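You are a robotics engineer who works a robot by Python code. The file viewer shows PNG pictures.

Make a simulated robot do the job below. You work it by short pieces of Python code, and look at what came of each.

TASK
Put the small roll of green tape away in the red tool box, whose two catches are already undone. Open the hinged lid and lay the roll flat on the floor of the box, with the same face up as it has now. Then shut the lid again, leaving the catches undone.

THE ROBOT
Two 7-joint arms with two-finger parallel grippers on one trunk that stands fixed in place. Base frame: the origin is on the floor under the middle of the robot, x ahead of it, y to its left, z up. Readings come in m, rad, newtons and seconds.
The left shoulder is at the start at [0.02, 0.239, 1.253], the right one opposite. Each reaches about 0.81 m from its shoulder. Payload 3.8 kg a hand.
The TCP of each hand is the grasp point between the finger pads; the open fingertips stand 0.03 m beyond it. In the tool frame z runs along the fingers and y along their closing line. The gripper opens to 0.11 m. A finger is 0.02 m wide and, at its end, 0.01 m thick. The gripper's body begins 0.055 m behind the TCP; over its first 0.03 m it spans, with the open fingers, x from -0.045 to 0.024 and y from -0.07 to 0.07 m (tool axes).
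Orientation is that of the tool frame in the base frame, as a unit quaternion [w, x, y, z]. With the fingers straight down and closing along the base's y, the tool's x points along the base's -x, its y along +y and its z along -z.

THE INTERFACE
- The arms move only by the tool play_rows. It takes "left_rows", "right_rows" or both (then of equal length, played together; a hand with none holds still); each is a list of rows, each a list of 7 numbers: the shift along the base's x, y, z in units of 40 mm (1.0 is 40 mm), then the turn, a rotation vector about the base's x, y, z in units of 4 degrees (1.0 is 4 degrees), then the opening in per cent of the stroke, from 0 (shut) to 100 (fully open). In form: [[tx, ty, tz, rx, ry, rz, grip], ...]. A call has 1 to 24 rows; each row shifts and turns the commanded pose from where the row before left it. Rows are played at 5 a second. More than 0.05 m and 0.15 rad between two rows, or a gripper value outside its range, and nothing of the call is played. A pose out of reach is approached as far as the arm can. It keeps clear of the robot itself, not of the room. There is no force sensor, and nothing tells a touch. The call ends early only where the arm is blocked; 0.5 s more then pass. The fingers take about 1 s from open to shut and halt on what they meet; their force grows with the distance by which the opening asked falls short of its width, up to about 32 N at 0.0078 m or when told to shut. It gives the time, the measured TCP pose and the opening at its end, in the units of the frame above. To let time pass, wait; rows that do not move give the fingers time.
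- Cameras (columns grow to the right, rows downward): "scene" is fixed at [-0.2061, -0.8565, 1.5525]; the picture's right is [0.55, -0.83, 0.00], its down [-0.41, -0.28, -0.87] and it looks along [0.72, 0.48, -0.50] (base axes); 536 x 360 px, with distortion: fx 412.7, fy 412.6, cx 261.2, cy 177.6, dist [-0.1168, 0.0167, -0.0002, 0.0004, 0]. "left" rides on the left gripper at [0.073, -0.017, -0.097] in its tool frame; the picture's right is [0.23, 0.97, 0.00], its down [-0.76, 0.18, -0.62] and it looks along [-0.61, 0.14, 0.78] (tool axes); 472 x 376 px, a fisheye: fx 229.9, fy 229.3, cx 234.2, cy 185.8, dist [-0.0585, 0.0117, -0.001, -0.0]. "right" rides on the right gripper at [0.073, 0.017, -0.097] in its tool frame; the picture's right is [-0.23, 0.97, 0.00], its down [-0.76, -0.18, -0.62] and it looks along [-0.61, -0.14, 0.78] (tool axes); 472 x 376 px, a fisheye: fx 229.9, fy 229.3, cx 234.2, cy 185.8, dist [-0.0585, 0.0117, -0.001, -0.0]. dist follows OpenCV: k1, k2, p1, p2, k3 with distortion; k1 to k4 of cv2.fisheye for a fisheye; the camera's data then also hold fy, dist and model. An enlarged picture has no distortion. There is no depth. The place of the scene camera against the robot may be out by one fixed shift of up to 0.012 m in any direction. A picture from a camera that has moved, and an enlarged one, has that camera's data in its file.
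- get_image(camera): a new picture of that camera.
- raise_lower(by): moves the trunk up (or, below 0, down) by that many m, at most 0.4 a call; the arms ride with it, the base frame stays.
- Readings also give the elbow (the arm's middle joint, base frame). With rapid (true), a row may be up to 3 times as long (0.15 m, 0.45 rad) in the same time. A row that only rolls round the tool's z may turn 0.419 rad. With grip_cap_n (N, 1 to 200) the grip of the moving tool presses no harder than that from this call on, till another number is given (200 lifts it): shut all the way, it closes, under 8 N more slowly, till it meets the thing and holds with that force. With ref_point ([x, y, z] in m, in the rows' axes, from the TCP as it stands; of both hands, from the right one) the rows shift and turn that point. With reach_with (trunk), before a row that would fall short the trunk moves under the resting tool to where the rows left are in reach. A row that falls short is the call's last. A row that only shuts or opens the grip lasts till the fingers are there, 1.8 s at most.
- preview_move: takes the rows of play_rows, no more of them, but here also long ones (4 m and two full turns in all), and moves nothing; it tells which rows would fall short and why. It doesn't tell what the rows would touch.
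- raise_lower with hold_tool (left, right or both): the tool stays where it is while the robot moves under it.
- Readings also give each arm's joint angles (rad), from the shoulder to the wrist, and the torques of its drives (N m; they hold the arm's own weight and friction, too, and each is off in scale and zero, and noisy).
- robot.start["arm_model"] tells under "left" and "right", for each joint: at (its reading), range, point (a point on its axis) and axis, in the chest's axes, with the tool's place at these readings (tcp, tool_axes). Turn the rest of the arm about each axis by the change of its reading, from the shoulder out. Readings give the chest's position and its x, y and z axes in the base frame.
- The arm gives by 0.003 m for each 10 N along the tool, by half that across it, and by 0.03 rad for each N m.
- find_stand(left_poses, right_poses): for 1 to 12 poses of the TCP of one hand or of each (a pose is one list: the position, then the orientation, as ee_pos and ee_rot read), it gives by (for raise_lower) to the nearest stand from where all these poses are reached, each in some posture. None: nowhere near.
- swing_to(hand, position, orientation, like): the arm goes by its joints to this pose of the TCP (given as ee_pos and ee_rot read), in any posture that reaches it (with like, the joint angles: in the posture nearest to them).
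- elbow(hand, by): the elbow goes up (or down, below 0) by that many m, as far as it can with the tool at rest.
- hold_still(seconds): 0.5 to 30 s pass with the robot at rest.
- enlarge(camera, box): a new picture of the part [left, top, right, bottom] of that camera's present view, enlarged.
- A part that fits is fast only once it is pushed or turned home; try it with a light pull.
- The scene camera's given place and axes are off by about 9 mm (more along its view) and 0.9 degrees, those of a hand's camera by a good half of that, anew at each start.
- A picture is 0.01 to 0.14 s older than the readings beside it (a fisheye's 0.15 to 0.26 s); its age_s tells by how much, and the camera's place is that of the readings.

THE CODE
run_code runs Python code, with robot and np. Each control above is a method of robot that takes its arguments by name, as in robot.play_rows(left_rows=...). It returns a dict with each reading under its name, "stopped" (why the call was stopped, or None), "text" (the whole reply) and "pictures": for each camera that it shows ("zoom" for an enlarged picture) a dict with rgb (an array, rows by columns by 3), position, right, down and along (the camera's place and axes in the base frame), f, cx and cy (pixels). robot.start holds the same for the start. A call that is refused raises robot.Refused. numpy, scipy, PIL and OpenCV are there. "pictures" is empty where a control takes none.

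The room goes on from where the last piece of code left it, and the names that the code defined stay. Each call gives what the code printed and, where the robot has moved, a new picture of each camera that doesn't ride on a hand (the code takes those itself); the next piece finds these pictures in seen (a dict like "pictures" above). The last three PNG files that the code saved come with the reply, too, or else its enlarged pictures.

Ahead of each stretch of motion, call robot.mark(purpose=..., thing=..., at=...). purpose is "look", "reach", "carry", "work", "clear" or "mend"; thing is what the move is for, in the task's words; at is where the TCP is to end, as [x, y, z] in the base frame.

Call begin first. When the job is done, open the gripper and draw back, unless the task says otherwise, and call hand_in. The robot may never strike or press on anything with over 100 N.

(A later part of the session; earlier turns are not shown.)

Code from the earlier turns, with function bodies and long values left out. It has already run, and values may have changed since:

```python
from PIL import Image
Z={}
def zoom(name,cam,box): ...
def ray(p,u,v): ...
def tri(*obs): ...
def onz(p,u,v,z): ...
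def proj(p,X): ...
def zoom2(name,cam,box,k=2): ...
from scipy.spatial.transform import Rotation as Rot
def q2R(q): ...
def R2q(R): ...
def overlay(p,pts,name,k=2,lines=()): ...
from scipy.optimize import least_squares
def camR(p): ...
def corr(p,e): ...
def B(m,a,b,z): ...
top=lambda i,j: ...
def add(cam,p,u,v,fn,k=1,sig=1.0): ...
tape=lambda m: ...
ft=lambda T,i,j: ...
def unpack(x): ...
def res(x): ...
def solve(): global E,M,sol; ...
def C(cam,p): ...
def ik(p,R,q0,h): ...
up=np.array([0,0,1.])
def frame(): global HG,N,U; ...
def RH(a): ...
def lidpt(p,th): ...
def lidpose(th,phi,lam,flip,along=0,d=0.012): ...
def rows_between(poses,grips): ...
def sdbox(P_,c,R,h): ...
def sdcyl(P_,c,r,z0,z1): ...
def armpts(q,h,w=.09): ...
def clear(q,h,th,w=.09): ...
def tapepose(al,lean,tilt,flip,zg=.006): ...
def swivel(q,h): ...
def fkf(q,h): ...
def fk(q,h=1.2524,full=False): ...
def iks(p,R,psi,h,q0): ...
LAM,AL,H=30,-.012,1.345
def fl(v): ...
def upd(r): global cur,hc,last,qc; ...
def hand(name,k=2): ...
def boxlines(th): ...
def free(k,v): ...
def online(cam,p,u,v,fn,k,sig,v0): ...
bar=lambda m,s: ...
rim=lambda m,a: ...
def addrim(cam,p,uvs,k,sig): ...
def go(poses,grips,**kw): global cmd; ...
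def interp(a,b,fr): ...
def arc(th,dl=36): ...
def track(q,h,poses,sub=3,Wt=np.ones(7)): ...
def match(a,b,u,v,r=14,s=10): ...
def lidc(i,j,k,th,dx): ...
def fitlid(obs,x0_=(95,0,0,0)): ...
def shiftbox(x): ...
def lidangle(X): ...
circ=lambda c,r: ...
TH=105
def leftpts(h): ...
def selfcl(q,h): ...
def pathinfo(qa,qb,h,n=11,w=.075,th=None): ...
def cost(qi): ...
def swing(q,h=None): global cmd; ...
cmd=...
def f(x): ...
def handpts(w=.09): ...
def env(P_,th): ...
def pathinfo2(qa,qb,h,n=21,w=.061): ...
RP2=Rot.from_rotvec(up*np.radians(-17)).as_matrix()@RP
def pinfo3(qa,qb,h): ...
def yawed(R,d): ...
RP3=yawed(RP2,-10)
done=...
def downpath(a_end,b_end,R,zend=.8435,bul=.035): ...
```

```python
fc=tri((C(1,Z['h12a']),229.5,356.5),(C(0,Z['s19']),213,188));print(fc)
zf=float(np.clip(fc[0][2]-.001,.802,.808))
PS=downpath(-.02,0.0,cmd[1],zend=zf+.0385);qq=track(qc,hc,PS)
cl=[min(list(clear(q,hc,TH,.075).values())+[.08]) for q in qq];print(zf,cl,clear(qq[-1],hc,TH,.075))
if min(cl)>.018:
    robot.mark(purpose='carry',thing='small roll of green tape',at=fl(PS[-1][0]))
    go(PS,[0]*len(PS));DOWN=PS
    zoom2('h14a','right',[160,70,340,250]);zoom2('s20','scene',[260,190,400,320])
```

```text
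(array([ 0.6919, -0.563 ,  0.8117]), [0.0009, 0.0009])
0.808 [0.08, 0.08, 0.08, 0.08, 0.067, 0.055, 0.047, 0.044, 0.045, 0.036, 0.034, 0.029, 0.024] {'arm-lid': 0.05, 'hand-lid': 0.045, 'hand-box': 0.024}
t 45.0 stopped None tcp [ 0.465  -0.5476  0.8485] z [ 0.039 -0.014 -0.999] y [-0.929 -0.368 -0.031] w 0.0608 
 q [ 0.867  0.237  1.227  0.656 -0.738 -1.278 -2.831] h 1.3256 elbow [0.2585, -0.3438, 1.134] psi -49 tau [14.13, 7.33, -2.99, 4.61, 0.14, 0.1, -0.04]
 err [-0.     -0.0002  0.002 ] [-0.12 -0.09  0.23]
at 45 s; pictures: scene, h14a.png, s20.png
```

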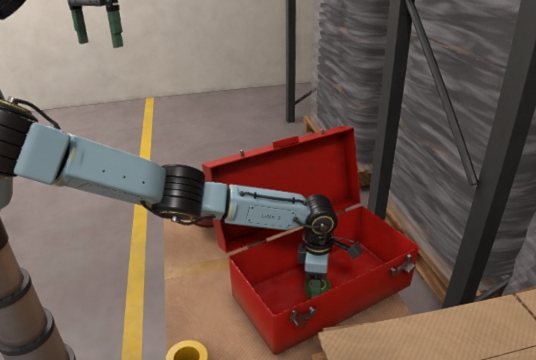

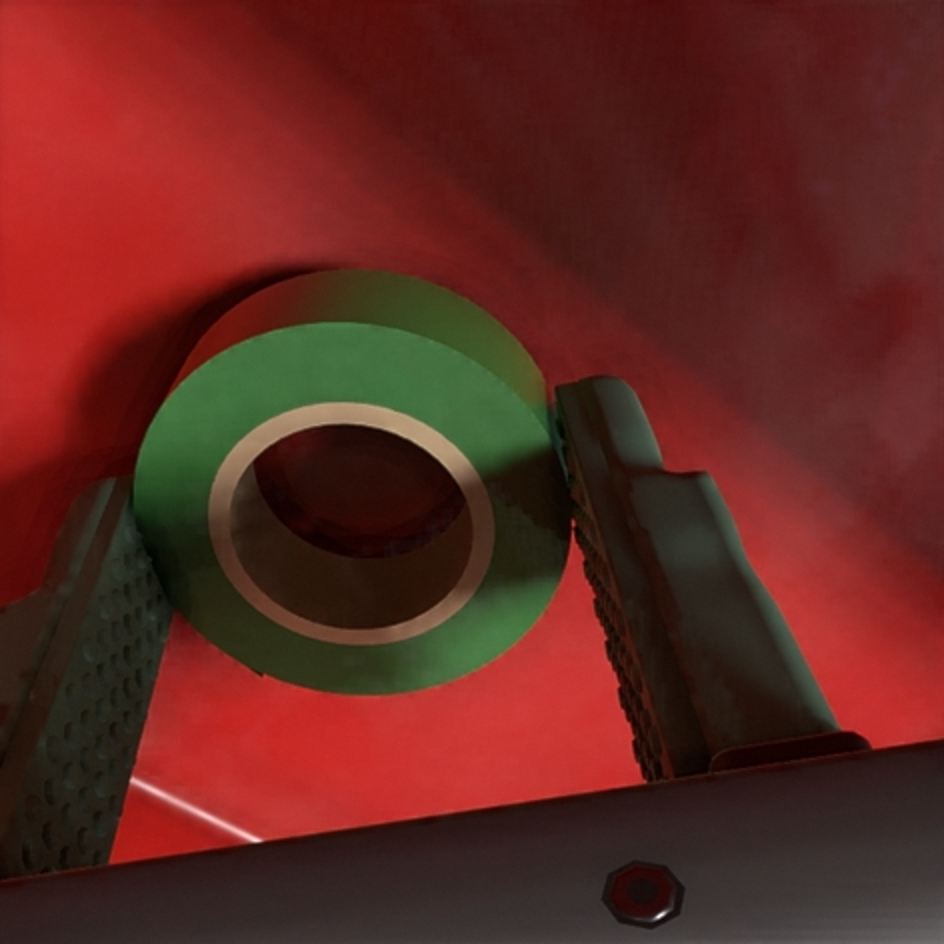

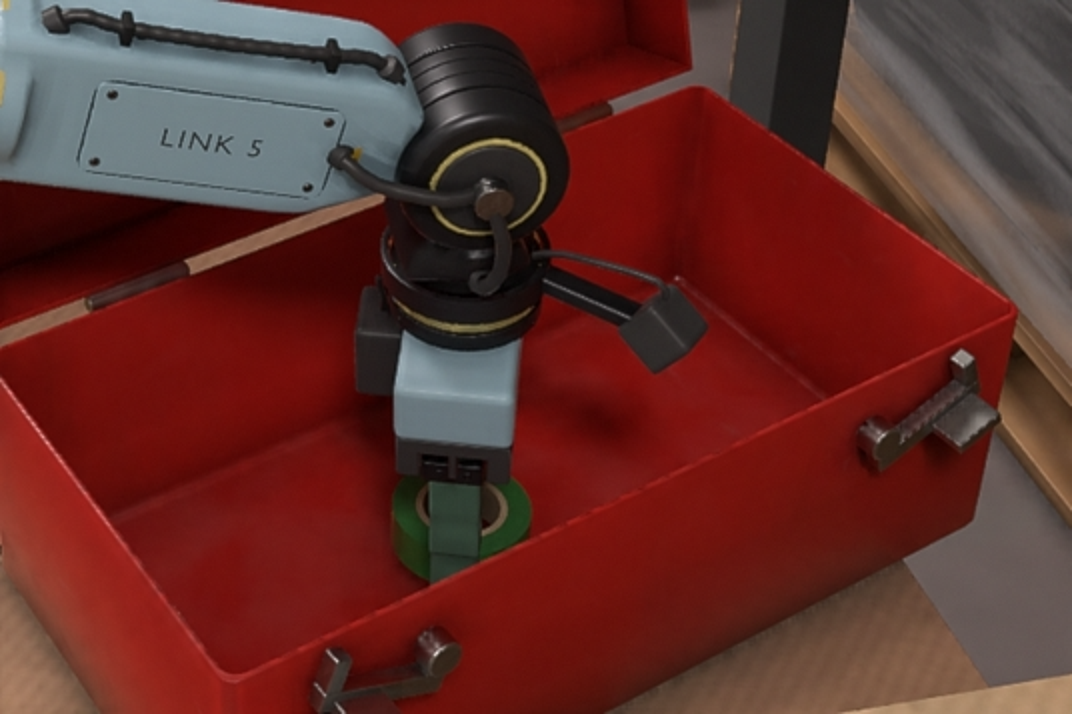

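```python
go([(cmd[0]-up*.003,cmd[1]),(cmd[0]-up*.0055,cmd[1])],[0,0])
zoom2('h15a','right',[160,70,340,250])
print([match(Z['h14a'],Z['h15a'],u,v,14,6) for u,v in[(170,205),(180,318),(112,260),(240,260)]])
```

```text
t 45.8 stopped None tcp [ 0.4644 -0.5472  0.8439] z [ 0.039 -0.014 -0.999] y [-0.929 -0.368 -0.031] w 0.0608 
 q [ 0.864  0.246  1.225  0.627 -0.737 -1.258 -2.819] h 1.3256 elbow [0.2603, -0.345, 1.1373] psi -49 tau [13.99, 6.62, -2.82, 4.8, 0.0, 0.11, -0.04]
 err [-0.0006  0.0002  0.0029] [-0.12 -0.09  0.23]
[array([0.5, 0. ]), array([1.75, 0.25]), array([ 0., -2.]), array([0.25, 0.75])]
at 46 s; pictures: scene, h15a.png
```

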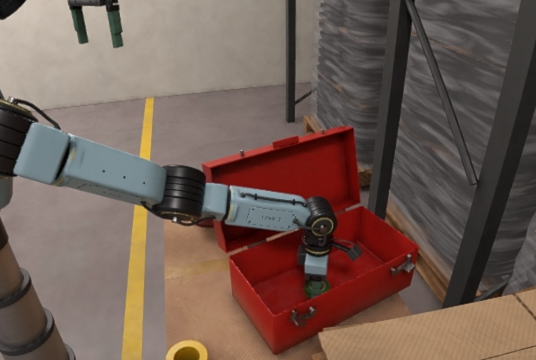

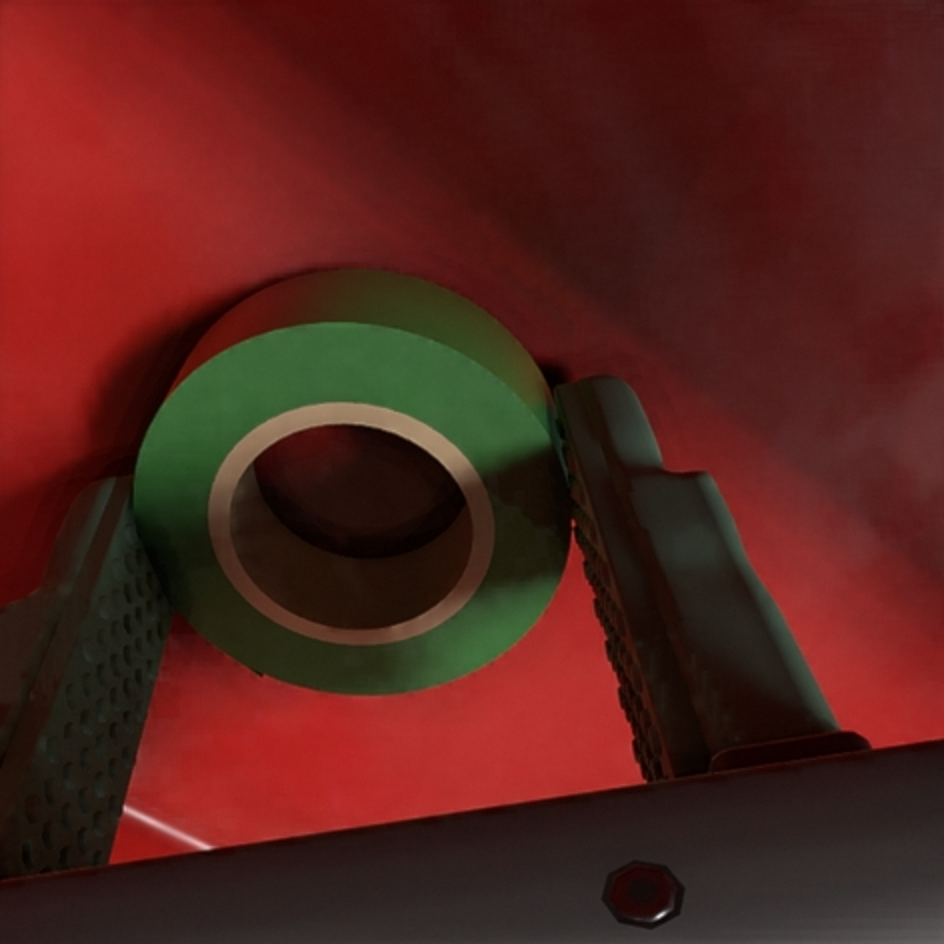

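```python
robot.mark(purpose='clear',thing='small roll of green tape',at=fl(cmd[0]+up*.3))
go([cmd],[71]);HOLD=False
zoom2('h16a','right',[160,70,340,250])
print([match(Z['h15a'],Z['h16a'],u,v,14,8) for u,v in[(170,205),(180,318),(112,260),(240,260)]])
# handle of the open lid, from the earlier hand pictures
zoom2('s21','scene',[190,110,380,260])
def fh(x):
    Rz=Rot.from_rotvec([0,0,x[3]]).as_matrix();c=B(M,0,0,0);T=lambda X:c+Rz@(lidpt(X,x[0])-c)+x[1]*U+x[2]*N+up*x[4]
    r=[]
    def ln(cam,p,uv,a,b,w=1):
        o,d=ray(C(cam,p),(uv[0]-.5)/2,(uv[1]-.5)/2);a,b=T(a),T(b);n=np.cross(d,b-a);n/=np.linalg.norm(n);r.append((a-o)@n*1000*w)
    def pt(cam,p,uv,a,w=1):
        o,d=ray(C(cam,p),(uv[0]-.5)/2,(uv[1]-.5)/2);r.extend(np.cross(T(a)-o,d)*1000*w)
    b0,b1=bar(M,-.05),bar(M,.05)
    ln(1,Z['h7b'],(370,500),b0,b1);ln(1,Z['h7b'],(425,790),b0,b1)
    ln(1,Z['h8'],(668,10),b0,b1);ln(1,Z['h8'],(740,93),b0,b1)
    ln(1,Z['h11'],(716,10),b0,b1);ln(1,Z['h11'],(790,110),b0,b1)
    pt(1,Z['h7b'],(434,440),B(M,M['hl'],0,M['zt']),.7);pt(1,Z['h7b'],(503,827),B(M,-M['hl'],0,M['zt']),.7)
    pt(1,Z['h8'],(795,104),B(M,-M['hl'],0,M['zt']),.7)
    pt(1,Z['h7b'],(183,157),B(M,M['L']/2,M['W']/2,M['zt']),.5)
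    for uv in((803,100),(865,700)): ln(1,Z['h7b'],uv,B(M,-.1,-M['W']/2,M['zt']),B(M,.1,-M['W']/2,M['zt']),.5)
    for uv,ijk in(((352,252),(-1,-1,0)),((945,111),(1,-1,1)),((446,600),(-1,1,1)),((970,405),(1,1,1))):
        pt(0,Z['s18'],uv,B(M,ijk[0]*M['L']/2,ijk[1]*M['W']/2,M['zt']-ijk[2]*M['lid']),.3)
    return np.array(r)
s=least_squares(fh,[104,0,0,0,0],x_scale=[1,.003,.003,.01,.003]);print(s.x.round(4),s.fun.round(1));XF=s.x
```

```text
t 46.3 stopped None tcp [ 0.4644 -0.547   0.8438] z [ 0.039 -0.014 -0.999] y [-0.929 -0.368 -0.031] w 0.0776 
 q [ 0.864  0.246  1.225  0.625 -0.737 -1.258 -2.819] h 1.3256 elbow [0.2596, -0.3438, 1.1333] psi -49 tau [14.41, 7.51, -2.71, 4.54, -0.02, 0.09, -0.05]
 err [-0.0006  0.0004  0.0028] [-0.12 -0.09  0.23]
[array([ 4.5 , -5.75]), array([-0.75, -5.25]), array([ 2. , -2.5]), array([ 1.5, -4.5])]
[105.155   -0.0027   0.0021  -0.0064  -0.0005] [-0.3 -0.5  0.9 -0.2 -0.2 -0.5 -0.   0.6 -1.2 -0.6  0.5  0.2  1.8 -1.2 -0.9 -0.7 -0.4  0.3  1.   0.5 -0.6  0.  -0.9 -0.2  0.  -0.5 -0.6 -0.1 -0.6 -0.1 -0.  -0.1]
at 46 s; pictures: scene, h16a.png, s21.png
```

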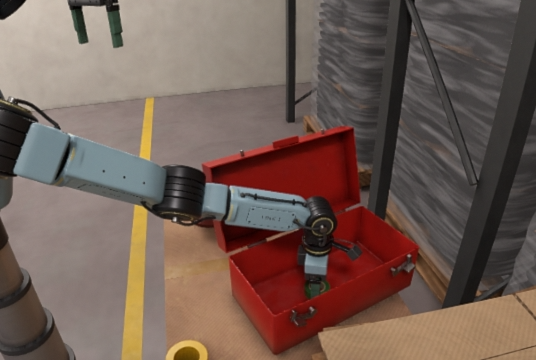

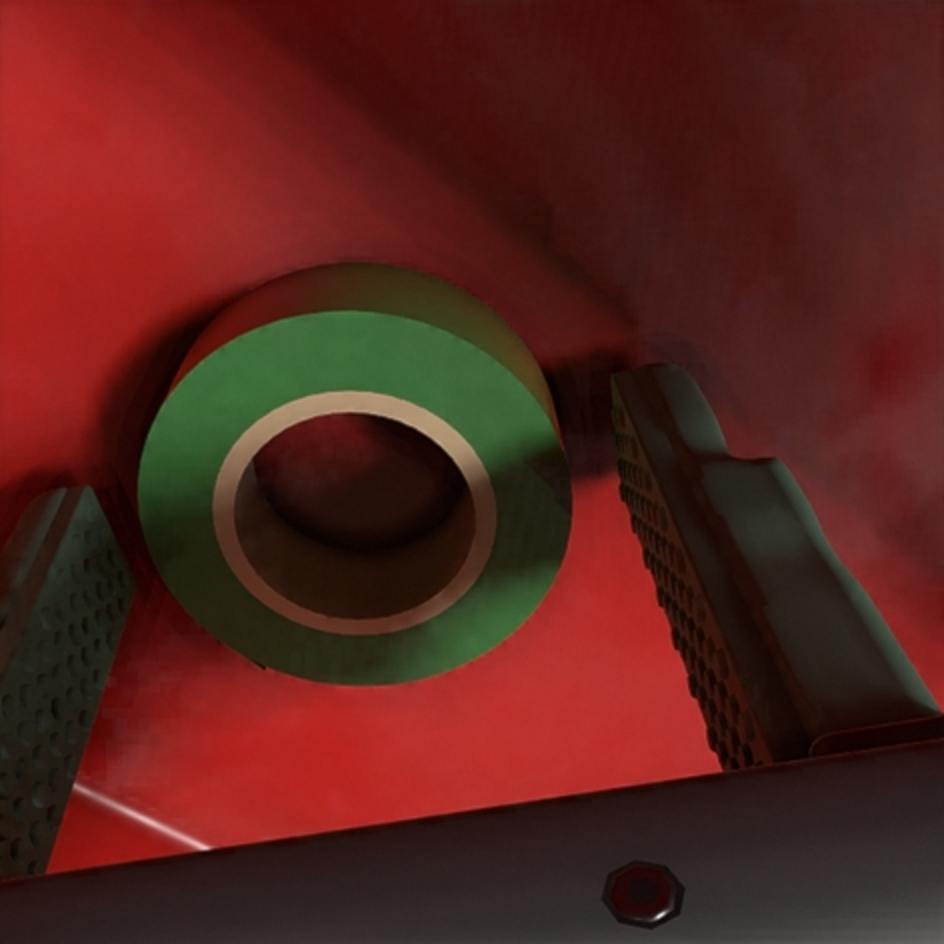

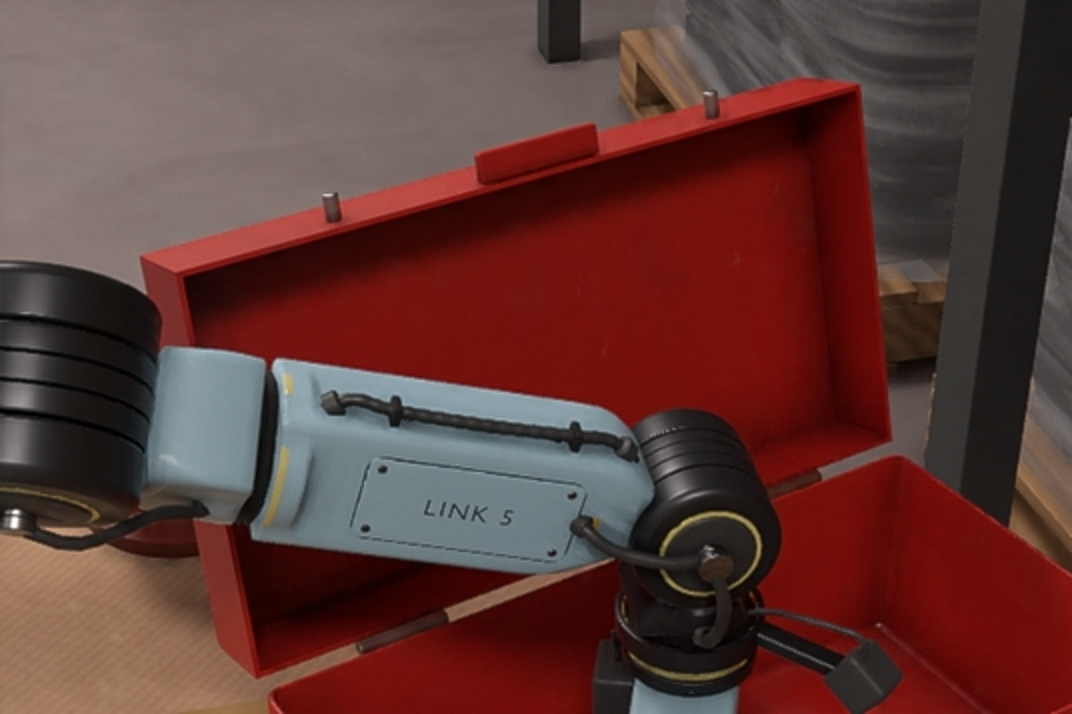

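```python
shiftbox(XF);TH=float(XF[0])
DL=29
GH=lidpose(TH,TH-DL,LAM,1,along=AL,d=.0095)
GHa=(GH[0]-GH[1][:,1]*.003,GH[1])
PRE=(GHa[0]-GH[1][:,2]*.035+up*.004,GH[1])
seed=np.array([1.4,.2,-2.2,.8,1.0,-1.7,-2.1])
for nm,ps in(('pre',PRE),('grasp',GHa)):
    q_,e=iks(*ps,128,hc,seed);print(nm,ps[0].round(3),q_.round(2),round(e,4),clear(q_,hc,TH,.028))
UPS=[(cmd[0]+up*.012,cmd[1]),(cmd[0]+up*.038,cmd[1])]+[(p,cmd[1]) for p,R in DOWN[7::-1]]
qU=track(qc,hc,UPS);print([(round(p[2],3),min(list(clear(q,hc,TH,.078).values())+[.08])) for (p,R),q in zip(UPS,qU)])
for k in(5,7,9):
 for phi,vp in((35,[.60,-.36,1.24]),(55,[.60,-.34,1.22]),(70,[.60,-.34,1.19])):
  for psi in(100,120):
    Rvia=lidpose(TH,phi,LAM,1)[1];q_,e=iks(np.array(vp),Rvia,psi,hc,seed)
    print(k,UPS[k][0][2].round(2),phi,psi,q_.round(2),round(e,4),np.round(pathinfo2(qU[k],q_,hc,21,.028),3),pinfo3(qU[k],q_,hc)[0])
```

```text
pre [ 0.568 -0.307  1.023] [ 1.31  0.01 -2.31  0.58  0.96 -1.81 -2.3 ] 0.0 {'arm-lid': 0.058, 'hand-lid': 0.036, 'hand-handle': 0.019, 'hand-spool': 0.064}
grasp [ 0.569 -0.341  1.011] [ 1.28  0.07 -2.3   0.57  0.92 -1.75 -2.31] 0.0 {'arm-lid': 0.033, 'arm-tab': 0.079, 'hand-lid': 0.01, 'hand-handle': -0.0, 'hand-spool': 0.071, 'hand-tab': 0.071}
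[(np.float64(0.853), 0.027), (np.float64(0.879), 0.033), (np.float64(0.937), 0.047), (np.float64(0.972), 0.05), (np.float64(1.01), 0.057), (np.float64(1.049), 0.069), (np.float64(1.087), 0.08), (np.float64(1.125), 0.08), (np.float64(1.16), 0.08), (np.float64(1.185), 0.08)]
5 1.05 35 100 [ 1.77  0.56 -1.78  1.22  1.02 -1.78 -2.26] 0.0 [0.678 0.191 0.    0.068 0.14 ] 0.264
5 1.05 35 120 [ 1.98  0.49 -2.17  1.22  1.31 -1.59 -2.18] 0.0 [0.827 0.218 0.    0.068 0.107] 0.33
5 1.05 55 100 [ 1.66  0.39 -1.8   1.08  0.8  -1.96 -2.4 ] 0.0 [0.584 0.159 0.    0.056 0.117] 0.218
5 1.05 55 120 [ 1.82  0.33 -2.13  1.08  1.1  -1.82 -2.3 ] 0.0 [0.701 0.168 0.    0.056 0.091] 0.271
5 1.05 70 100 [ 1.63  0.27 -2.03  0.94  0.81 -1.96 -2.46] 0.0003 [0.564 0.142 0.    0.033 0.102] 0.211
5 1.05 70 120 [ 1.67  0.25 -2.13  0.94  0.91 -1.92 -2.43] 0.0 [0.599 0.144 0.    0.033 0.094] 0.227
7 1.13 35 100 [ 1.77  0.56 -1.78  1.22  1.02 -1.78 -2.26] 0.0 [0.648 0.218 0.    0.068 0.141] 0.251
7 1.13 35 120 [ 1.98  0.49 -2.17  1.22  1.31 -1.59 -2.18] 0.0 [0.792 0.244 0.    0.068 0.107] 0.314
7 1.13 55 100 [ 1.66  0.39 -1.8   1.08  0.8  -1.96 -2.4 ] 0.0 [0.561 0.181 0.    0.056 0.116] 0.208
7 1.13 55 120 [ 1.82  0.33 -2.13  1.08  1.1  -1.82 -2.3 ] 0.0 [0.673 0.2   0.    0.056 0.091] 0.258
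7 1.13 70 100 [ 1.63  0.27 -2.03  0.94  0.81 -1.96 -2.46] 0.0003 [0.546 0.167 0.    0.033 0.101] 0.201
7 1.13 70 120 [ 1.67  0.25 -2.13  0.94  0.91 -1.92 -2.43] 0.0 [0.579 0.173 0.    0.033 0.093] 0.216
9 1.18 35 100 [ 1.77  0.56 -1.78  1.22  1.02 -1.78 -2.26] 0.0 [0.627 0.233 0.    0.068 0.142] 0.242
9 1.18 35 120 [ 1.98  0.49 -2.17  1.22  1.31 -1.59 -2.18] 0.0 [0.767 0.269 0.    0.068 0.109] 0.302
9 1.18 55 100 [ 1.66  0.39 -1.8   1.08  0.8  -1.96 -2.4 ] 0.0 [0.545 0.192 0.    0.056 0.117] 0.199
9 1.18 55 120 [ 1.82  0.33 -2.13  1.08  1.1  -1.82 -2.3 ] 0.0 [0.653 0.222 0.    0.056 0.092] 0.247
9 1.18 70 100 [ 1.63  0.27 -2.03  0.94  0.81 -1.96 -2.46] 0.0003 [0.533 0.181 0.    0.033 0.102] 0.192
9 1.18 70 120 [ 1.67  0.25 -2.13  0.94  0.91 -1.92 -2.43] 0.0 [0.564 0.19  0.    0.033 0.094] 0.206
at 46 s; pictures: none, as the robot has not moved
```

```python
def viapath(v): 
    S=[.06,.2,.38,.56,.74,.88,.97,1];return [(p+N*.016*4*s*(1-s)-U*.004*4*s*(1-s),R) for (p,R),s in zip(interp(v,PRE,S),S)]
for k in(8,9):
 for phi,vp in((66,[.635,-.33,1.20]),(76,[.63,-.32,1.19]),(66,[.645,-.34,1.21]),(56,[.65,-.33,1.20])):
  for psi in(118,128):
    v=(np.array(vp),lidpose(TH,phi,LAM,1)[1]);q_,e=iks(*v,psi,hc,seed)
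    qq=track(q_,hc,viapath(v))
    print(k,phi,vp,psi,q_.round(2),round(e,4),np.round(pathinfo2(qU[k],q_,hc,21,.028),3),pinfo3(qU[k],q_,hc)[0],'->',round(swivel(qq[-1],hc)),np.round(max(q[3] for q in qq),2),np.round(min(q[3] for q in qq),2),min(min(list(clear(q,hc,TH,.028).values())+[.08]) for q in qq[:-2]))
```

```text
8 66 [0.635, -0.33, 1.2] 118 [ 1.61  0.11 -2.07  0.59  0.88 -1.8  -2.57] 0.0 [0.45  0.118 0.    0.061 0.068] 0.157 -> 120 0.62 0.58 0.026
8 66 [0.635, -0.33, 1.2] 128 [ 1.65  0.08 -2.24  0.59  1.06 -1.75 -2.54] 0.0 [0.489 0.124 0.    0.061 0.059] 0.176 -> 130 0.62 0.58 0.026
8 76 [0.63, -0.32, 1.19] 118 [ 1.52  0.02 -2.08  0.45  0.75 -1.83 -2.68] 0.0 [0.394 0.094 0.    0.06  0.061] 0.131 -> 115 0.58 0.46 0.026
8 76 [0.63, -0.32, 1.19] 128 [ 1.55 -0.   -2.25  0.45  0.92 -1.8  -2.65] 0.0 [0.425 0.098 0.    0.06  0.055] 0.148 -> 125 0.58 0.46 0.026
8 66 [0.645, -0.34, 1.21] 118 [ 1.59  0.06 -2.07  0.43  0.87 -1.74 -2.66] 0.0 [0.396 0.088 0.    0.063 0.058] 0.138 -> 119 0.6 0.47 0.025
8 66 [0.645, -0.34, 1.21] 128 [ 1.62  0.04 -2.24  0.43  1.04 -1.7  -2.64] 0.0 [0.429 0.092 0.    0.063 0.052] 0.154 -> 129 0.6 0.47 0.025
8 56 [0.65, -0.33, 1.2] 118 [ 1.63  0.09 -2.07  0.5   1.   -1.69 -2.55] 0.0 [0.443 0.11  0.    0.071 0.061] 0.156 -> 124 0.62 0.53 0.027
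8 56 [0.65, -0.33, 1.2] 128 [ 1.66  0.07 -2.24  0.5   1.18 -1.65 -2.53] 0.0 [0.478 0.114 0.    0.071 0.054] 0.173 -> 134 0.62 0.53 0.027
9 66 [0.635, -0.33, 1.2] 118 [ 1.61  0.11 -2.07  0.59  0.88 -1.8  -2.57] 0.0 [0.445 0.124 0.    0.061 0.068] 0.152 -> 120 0.62 0.58 0.026
9 66 [0.635, -0.33, 1.2] 128 [ 1.65  0.08 -2.24  0.59  1.06 -1.75 -2.54] 0.0 [0.482 0.131 0.    0.061 0.059] 0.171 -> 130 0.62 0.58 0.026
9 76 [0.63, -0.32, 1.19] 118 [ 1.52  0.02 -2.08  0.45  0.75 -1.83 -2.68] 0.0 [0.39  0.098 0.    0.06  0.061] 0.126 -> 115 0.58 0.46 0.026
9 76 [0.63, -0.32, 1.19] 128 [ 1.55 -0.   -2.25  0.45  0.92 -1.8  -2.65] 0.0 [0.419 0.104 0.    0.06  0.055] 0.142 -> 125 0.58 0.46 0.026
9 66 [0.645, -0.34, 1.21] 118 [ 1.59  0.06 -2.07  0.43  0.87 -1.74 -2.66] 0.0 [0.391 0.094 0.    0.063 0.058] 0.133 -> 119 0.6 0.47 0.025
9 66 [0.645, -0.34, 1.21] 128 [ 1.62  0.04 -2.24  0.43  1.04 -1.7  -2.64] 0.0 [0.421 0.099 0.    0.063 0.052] 0.148 -> 129 0.6 0.47 0.025
9 56 [0.65, -0.33, 1.2] 118 [ 1.63  0.09 -2.07  0.5   1.   -1.69 -2.55] 0.0 [0.438 0.116 0.    0.071 0.061] 0.15 -> 124 0.62 0.53 0.027
9 56 [0.65, -0.33, 1.2] 128 [ 1.66  0.07 -2.24  0.5   1.18 -1.65 -2.53] 0.0 [0.471 0.121 0.    0.071 0.054] 0.167 -> 134 0.62 0.53 0.027
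at 46 s; pictures: none, as the robot has not moved
```

```python
robot.mark(purpose='clear',thing='small roll of green tape',at=fl(UPS[-1][0]))
go(UPS[:2]+[(UPS[1][0]*.5+UPS[2][0]*.5,cmd[1])]+UPS[2:],[71,71,71,65,56,47,38,30,26,26,26])
zoom2('h17a','right',[140,0,380,200])
VIA=(np.array([.635,-.33,1.20]),lidpose(TH,66,LAM,1)[1]);q_,e=iks(*VIA,128,hc,seed)
info=pathinfo2(qc,q_,hc,21,.028);print(info)
robot.mark(purpose='reach',thing='handle of the tool box lid',at=fl(GHa[0]))
if last['stopped'] is None and info[3]>.04:
    swing(q_);hand('h18');overlay(C(1,Z['h18']),[],'h18',lines=boxlines(TH))
    zoom2('s22','scene',[190,110,440,360])
```

```text
t 49.1 stopped None tcp [ 0.5262 -0.5796  1.1857] z [ 0.035 -0.012 -0.999] y [-0.931 -0.363 -0.029] w 0.0373 
 q [ 1.454  0.344  0.956  0.663 -0.946 -1.827 -2.815] h 1.3239 elbow [0.3151, -0.3726, 1.3076] psi -52 tau [16.86, 0.91, -3.27, 4.1, 0.11, 0.05, -0.07]
 err [-0.0008  0.0003  0.0012] [ 0.02  0.09 -0.09]
(np.float64(0.48201055569036816), np.float64(0.13017041317539754), np.float64(0.0), np.float64(0.06101877549954313), np.float64(0.059))
t 54.8 stopped None tcp [ 0.6347 -0.3305  1.199 ] z [ 0.068 -0.932 -0.355] y [-0.189 -0.361  0.913] w 0.0285 
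 q [ 1.634  0.091 -2.164  0.583  0.983 -1.775 -2.562] h 1.324 elbow [0.3419, -0.2473, 1.3263] psi 123 tau [19.72, 0.02, 2.44, -3.04, -1.29, -0.23, -0.05]
 dq [-0.02  0.01  0.08 -0.01 -0.07 -0.02 -0.02] err [-0.0003 -0.0005 -0.001 ]
at 55 s; pictures: scene, h17a.png, h18.png, s22.png
```

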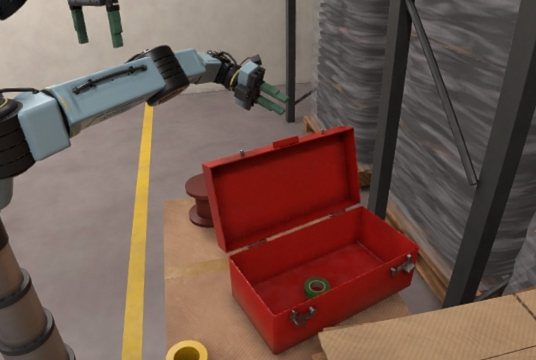

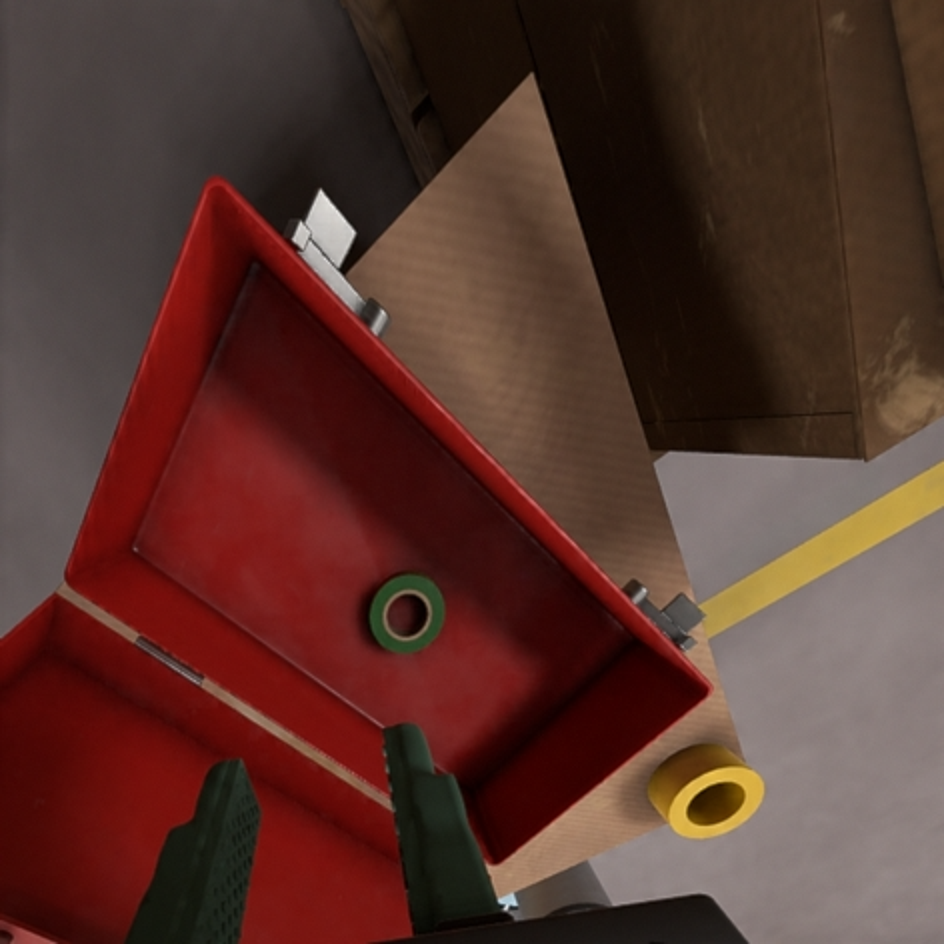

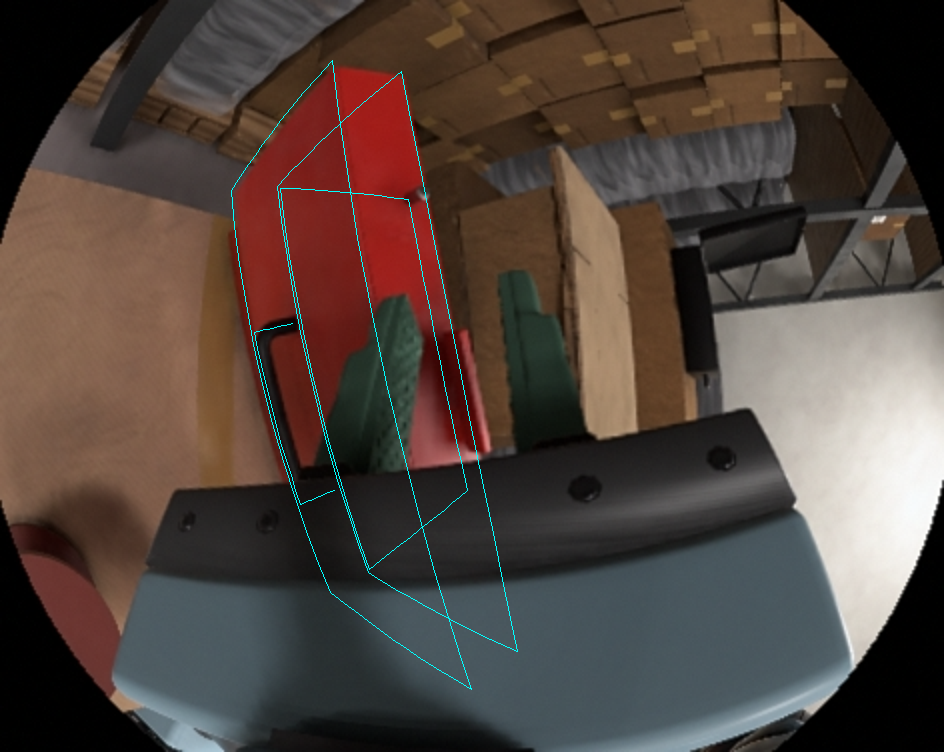

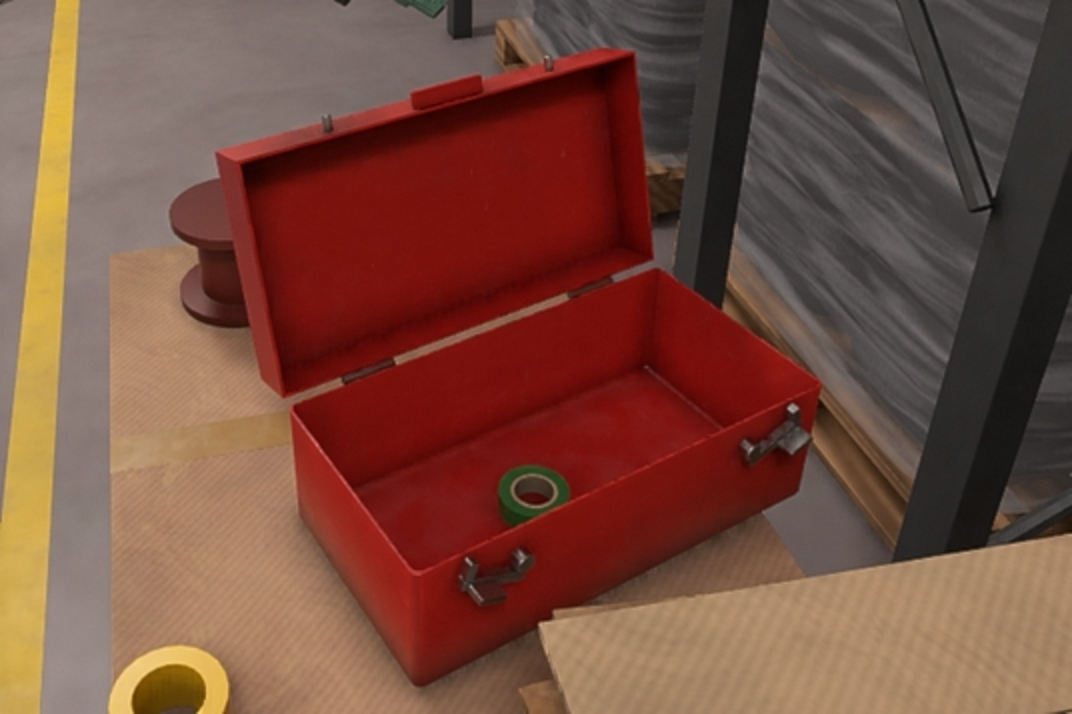

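```python
PS=viapath(cmd);qq=track(qc,hc,PS);cl=[min(list(clear(q,hc,TH,.028).values())+[.08]) for q in qq];print(cl)
t=robot.preview_move(right_rows=rows_between([cmd]+PS,[26]*len(PS)))['text'];print(t)
if min(cl)>.015 and 'every row' in t:
    go(PS,[26]*len(PS))
    zoom2('h19a','right',[160,50,320,240]);overlay(C(1,Z['h19a']),[],'h19a',lines=boxlines(TH))
    print(clear(qc,hc,TH,.028))
```

```text
[0.06, 0.051, 0.043, 0.035, 0.038, 0.026, 0.021, 0.019]
every row is in reach
t 56.7 stopped None tcp [ 0.5667 -0.3067  1.0219] z [ 0.046 -0.977 -0.209] y [-0.109 -0.212  0.971] w 0.0285 
 q [ 1.293  0.021 -2.257  0.581  0.906 -1.82  -2.313] h 1.3264 elbow [0.3235, -0.2225, 1.2179] psi 125 tau [18.14, -1.23, 2.08, -3.08, -0.99, -0.53, -0.06]
 err [-0.0008  0.0002 -0.0007] [ 0.07  0.22 -0.02]
{'arm-lid': 0.056, 'hand-lid': 0.036, 'hand-handle': 0.019, 'hand-spool': 0.064}
at 57 s; pictures: scene, h19a.png
```

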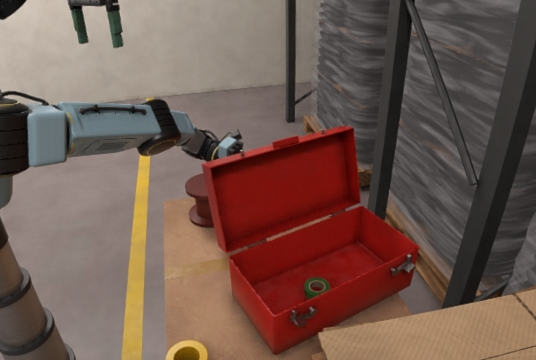

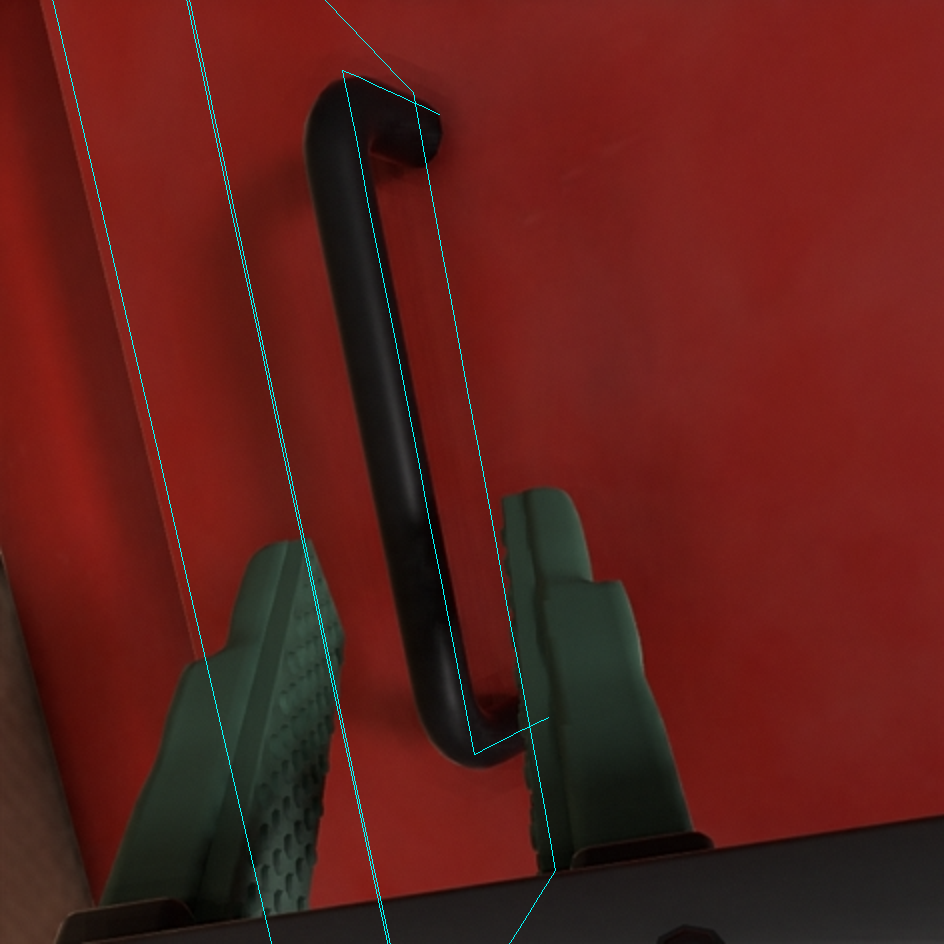

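```python
pc=C(1,Z['h19a'])
def edge_pts(v,u0,u1):
    row=Z['h19a']['rgb'][v].astype(float);redness=row[:,0]-row[:,1];seg=redness[u0:u1];thr=(seg.max()+seg.min())/2*.7
    i=np.where(seg<thr)[0];return u0+i[0]-.5,u0+i[-1]+.5
E_=[]
for v in(100,140,180,220,260,300):
    uc=int(170+(v-85)*.205);a,b=edge_pts(v,uc-28,uc+28);E_.append((v,a,b))
print(E_)
def fb(x):
    d_=N*x[0]+up*x[1]+U*x[2];a=lidpt(bar(M,-.05),TH)+d_;b=lidpt(bar(M,.05),TH)+d_;r=[]
    for v,u0,u1 in E_:
        for u,sg in((u0,1),(u1,-1)):
            o,d=ray(pc,u,v);n=np.cross(d,b-a);n/=np.linalg.norm(n);r.append((abs((a-o)@n)-.006)*1000)
    for uv,X in(((421,138),B(M,M['hl'],0,M['zt'])),):
        o,d=ray(pc,uv[0]/2,uv[1]/2);r.extend(np.cross(lidpt(X,TH)+d_-o,d)*1000)
    for uv in((42,0),(195,652)):
        o,d=ray(pc,uv[0]/2,uv[1]/2);a2=lidpt(B(M,-.1,M['W']/2,M['zt']),TH)+d_;n=np.cross(d,U);n/=np.linalg.norm(n);r.append((a2-o)@n*500)
    return np.r_[r,x*1000/4]
s=least_squares(fb,[0,-.003,0],x_scale=.001);print(s.x.round(4),s.fun.round(1))
DB=N*s.x[0]+up*s.x[1]+U*s.x[2];print('in tool',(cur[1].T@DB).round(4))
```

```text
[(100, np.float64(156.5), np.float64(187.5)), (140, np.float64(164.5), np.float64(195.5)), (180, np.float64(172.5), np.float64(203.5)), (220, np.float64(180.5), np.float64(210.5)), (260, np.float64(189.5), np.float64(218.5)), (300, np.float64(197.5), np.float64(226.5))]
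[-0.0029 -0.0053 -0.0017] [-0.5 -0.8 -0.5 -0.6 -0.5 -0.5 -0.4 -0.8 -0.8 -0.6 -0.8 -0.5  0.   0.  -0.1 -0.1 -0.2 -0.7 -1.3 -0.4]
in tool [-0.0035 -0.0045  0.0027]
at 57 s; pictures: none, as the robot has not moved
```

```python
OT=np.array([0,-.004,.001])
def arc2(th):
    dl=DL*min(1,th/TH);p,R=lidpose(th,th-dl,LAM,1,along=AL,d=.0095);return p+R@OT*(.5+.5*min(1,th/TH)),R
G1=arc2(TH);G1a=(G1[0]-G1[1][:,1]*.002,G1[1])
mid=(G1a[0]-G1[1][:,2]*.018,G1[1])
robot.mark(purpose='reach',thing='handle of the tool box lid',at=fl(G1[0]))
go([(cmd[0]*.55+mid[0]*.45,cmd[1]),mid,(G1a[0]-G1[1][:,2]*.006,G1[1]),G1a],[26]*4)
go([G1],[0],grip_cap_n=12)
zoom2('h20a','right',[160,50,320,240]);zoom2('s23','scene',[190,110,440,360])
print([match(Z['s22'],Z['s23'],u,v,8,8) for u,v in[(112,78),(314,28),(240,290)]])
t3=[103,99,94,88,82,76,70,64,58,52,46,40,34,28,22,17,12,8,5,3]
qq=track(qc,hc,[arc2(t) for t in t3])
for t,q in list(zip(t3,qq))[::2]: print(t,q.round(2),round(swivel(q,hc)),clear(q,hc,t,.012))
print(robot.preview_move(right_rows=rows_between([cmd]+[arc2(t) for t in t3],[0]*len(t3)))['text'])
```

```text
t 57.8 stopped None tcp [ 0.5693 -0.3418  1.0088] z [ 0.044 -0.977 -0.209] y [-0.11  -0.212  0.971] w 0.0285 
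 q [ 1.26   0.065 -2.26   0.536  0.88  -1.747 -2.328] h 1.3264 elbow [0.3218, -0.2378, 1.2091] psi 126 tau [18.07, -0.87, 1.66, -2.58, -1.08, -0.53, -0.02]
 err [-0.0002 -0.0004  0.0005] [ 0.08  0.15 -0.11]
t 59.0 stopped None tcp [ 0.5693 -0.3421  1.0112] z [ 0.046 -0.978 -0.206] y [-0.114 -0.21   0.971] w 0.0146 
 q [ 1.267  0.066 -2.26   0.546  0.878 -1.754 -2.325] h 1.3264 elbow [0.3202, -0.2388, 1.2119] psi 126 tau [15.57, -1.12, 2.07, -1.7, -0.12, 0.24, -0.02]
 err [-0.     -0.0002  0.001 ] [-0.09 -0.11 -0.07]
[array([0., 4.]), array([-0.25,  0.  ]), array([0., 0.])]
103 [ 1.3   0.11 -2.25  0.65  0.89 -1.77 -2.28] 125 {'arm-lid': 0.032, 'arm-tab': 0.075, 'hand-lid': 0.014, 'hand-handle': -0.008, 'hand-spool': 0.078, 'hand-tab': 0.072}
94 [ 1.41  0.26 -2.2   0.93  0.91 -1.79 -2.16] 122 {'arm-lid': 0.045, 'arm-tab': 0.072, 'hand-lid': 0.014, 'hand-handle': -0.008, 'hand-tab': 0.075}
82 [ 1.51  0.43 -2.15  1.18  0.92 -1.76 -2.06] 119 {'arm-lid': 0.066, 'hand-lid': 0.014, 'hand-handle': -0.007}
70 [ 1.58  0.6  -2.12  1.37  0.92 -1.69 -1.99] 116 {'hand-lid': 0.014, 'hand-handle': -0.006}
58 [ 1.62  0.76 -2.08  1.51  0.91 -1.61 -1.96] 113 {'hand-lid': 0.015, 'hand-handle': -0.005}
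46 [ 1.65  0.91 -2.06  1.61  0.9  -1.49 -1.95] 110 {'hand-lid': 0.015, 'hand-handle': -0.005}
34 [ 1.66  1.06 -2.04  1.68  0.9  -1.35 -1.95] 108 {'hand-lid': 0.015, 'hand-handle': -0.004}
22 [ 1.64  1.19 -2.02  1.7   0.91 -1.18 -1.97] 107 {'hand-lid': 0.016, 'hand-handle': -0.003}
12 [ 1.62  1.28 -2.01  1.69  0.94 -1.02 -2.  ] 107 {'hand-lid': 0.016, 'hand-handle': -0.003}
5 [ 1.59  1.33 -2.01  1.67  0.98 -0.9  -2.03] 108 {'hand-lid': 0.017, 'hand-handle': -0.002}
every row is in reach
at 60 s; pictures: scene, h20a.png, s23.png
```

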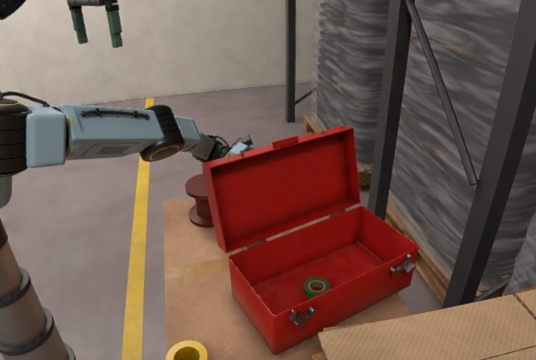

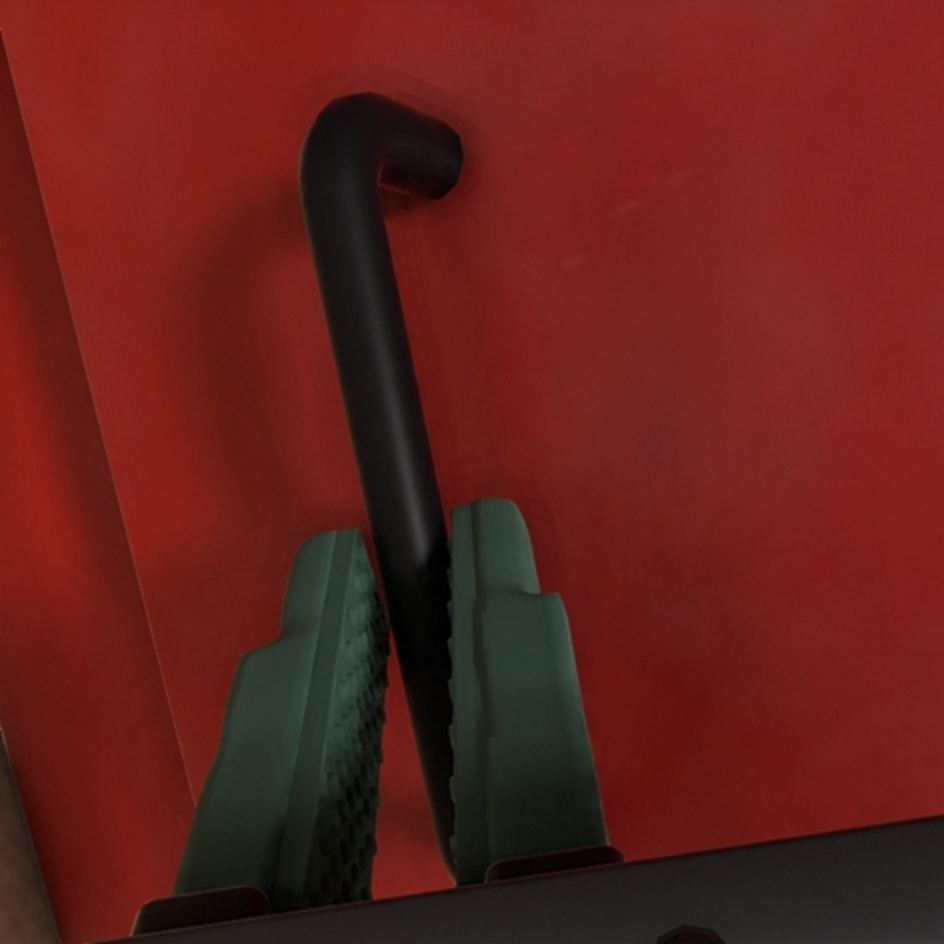

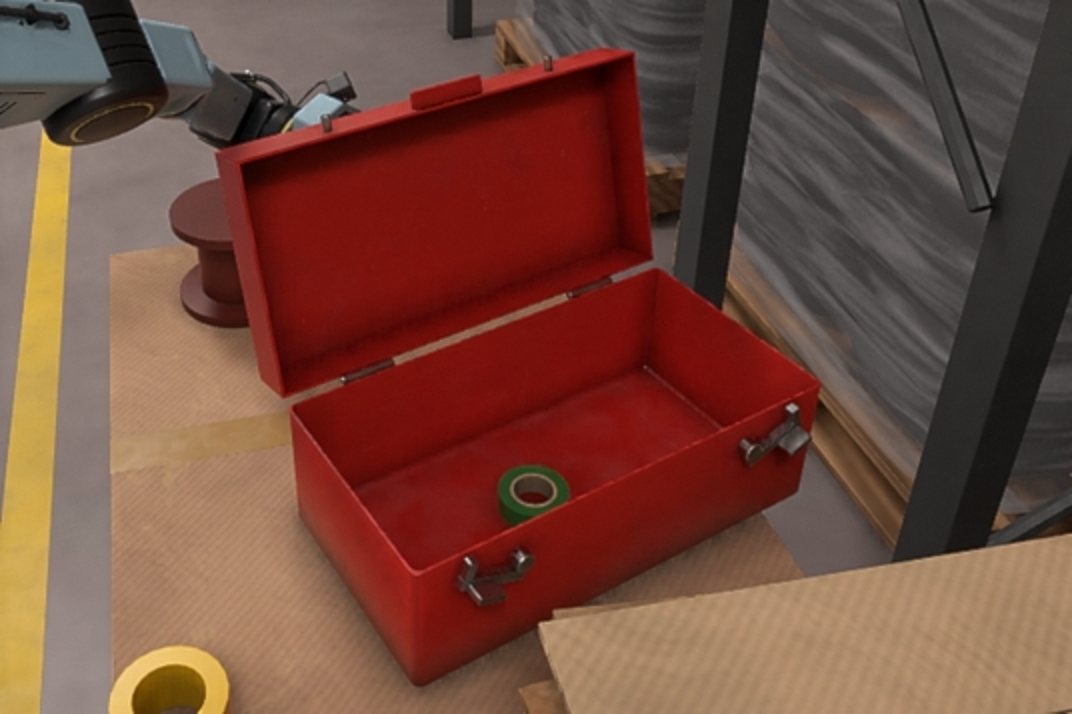

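```python
def barfit(name,edges,foot,th):
    pc=C(1,Z[name])
    def fb(x):
        d_=N*x[0]+up*x[1]+U*x[2];a=lidpt(bar(M,-.05),th)+d_;r=[]
        for u,v in edges:
            o,d=ray(pc,(u-.5)/2,(v-.5)/2);n=np.cross(d,U);n/=np.linalg.norm(n);r.append((abs((a-o)@n)-.006)*3000)
        o,d=ray(pc,foot[0]/2,foot[1]/2);r.extend(np.cross(lidpt(B(M,M['hl'],0,M['zt']),th)+d_-o,d)*1000)
        return np.r_[r,x*1000/6]
    s=least_squares(fb,[0,-.002,0],x_scale=.001);d_=N*s.x[0]+up*s.x[1]+U*s.x[2]
    a=cur[1].T@(lidpt(bar(M,0),th)+d_-cur[0]);u=cur[1].T@U;c=a-u*a[0]/u[0]
    print(s.x.round(4),s.fun.round(1),'bar at pad middle (tool)',c.round(4))
barfit('h20a',[(308,230),(384,220),(338,380),(415,370),(363,500),(440,490)],(438,160),TH)
```

```text
[-0.0063 -0.0038  0.0015] [-0.9 -0.9 -0.2 -0.4 -0.   0.  -0.6  0.1 -0.  -1.  -0.6  0.2] bar at pad middle (tool) [0.     0.0007 0.0276]
at 60 s; pictures: none, as the robot has not moved
```

```python
hand('h20')
def widths(name,rows,uc):
    im=Z[name]['rgb'].astype(float);out=[]
    for v in rows:
        c=int(round(uc(v)));seg=im[v-1:v+2,c-16:c+17].mean(0);red=seg[:,0]-seg[:,1]
        L,R_=red[:3].mean(),red[-3:].mean();bg=np.linspace(L,R_,len(red));lo=red.min()
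        out.append(round(float(np.clip((bg-red)/(bg-lo),0,1).sum()),1))
    return out
for n in('h2','h3','h4','h5','h20'): print(n,widths(n,range(88,130,8),lambda v:213+(v-80)*.19-(3 if n=='h5' else 0)))
W_=np.hstack([Z[n]['rgb'][50:200,180:270] for n in('h2','h4','h5','h20')])
Image.fromarray(W_).resize((W_.shape[1]*4,W_.shape[0]*4),Image.BICUBIC).save('cmp.png')
```

```text
h2 [18.3, 18.2, 18.3, 18.3, 18.4, 18.8]
h3 [19.6, 19.2, 19.5, 19.3, 19.8, 19.6]
h4 [18.2, 18.4, 18.4, 18.6, 18.2, 18.5]
h5 [18.2, 19.0, 18.9, 19.1, 18.8, 19.3]
h20 [17.3, 17.3, 17.5, 17.3, 17.5, 17.6]
at 60 s; pictures: h20.png, cmp.png
```

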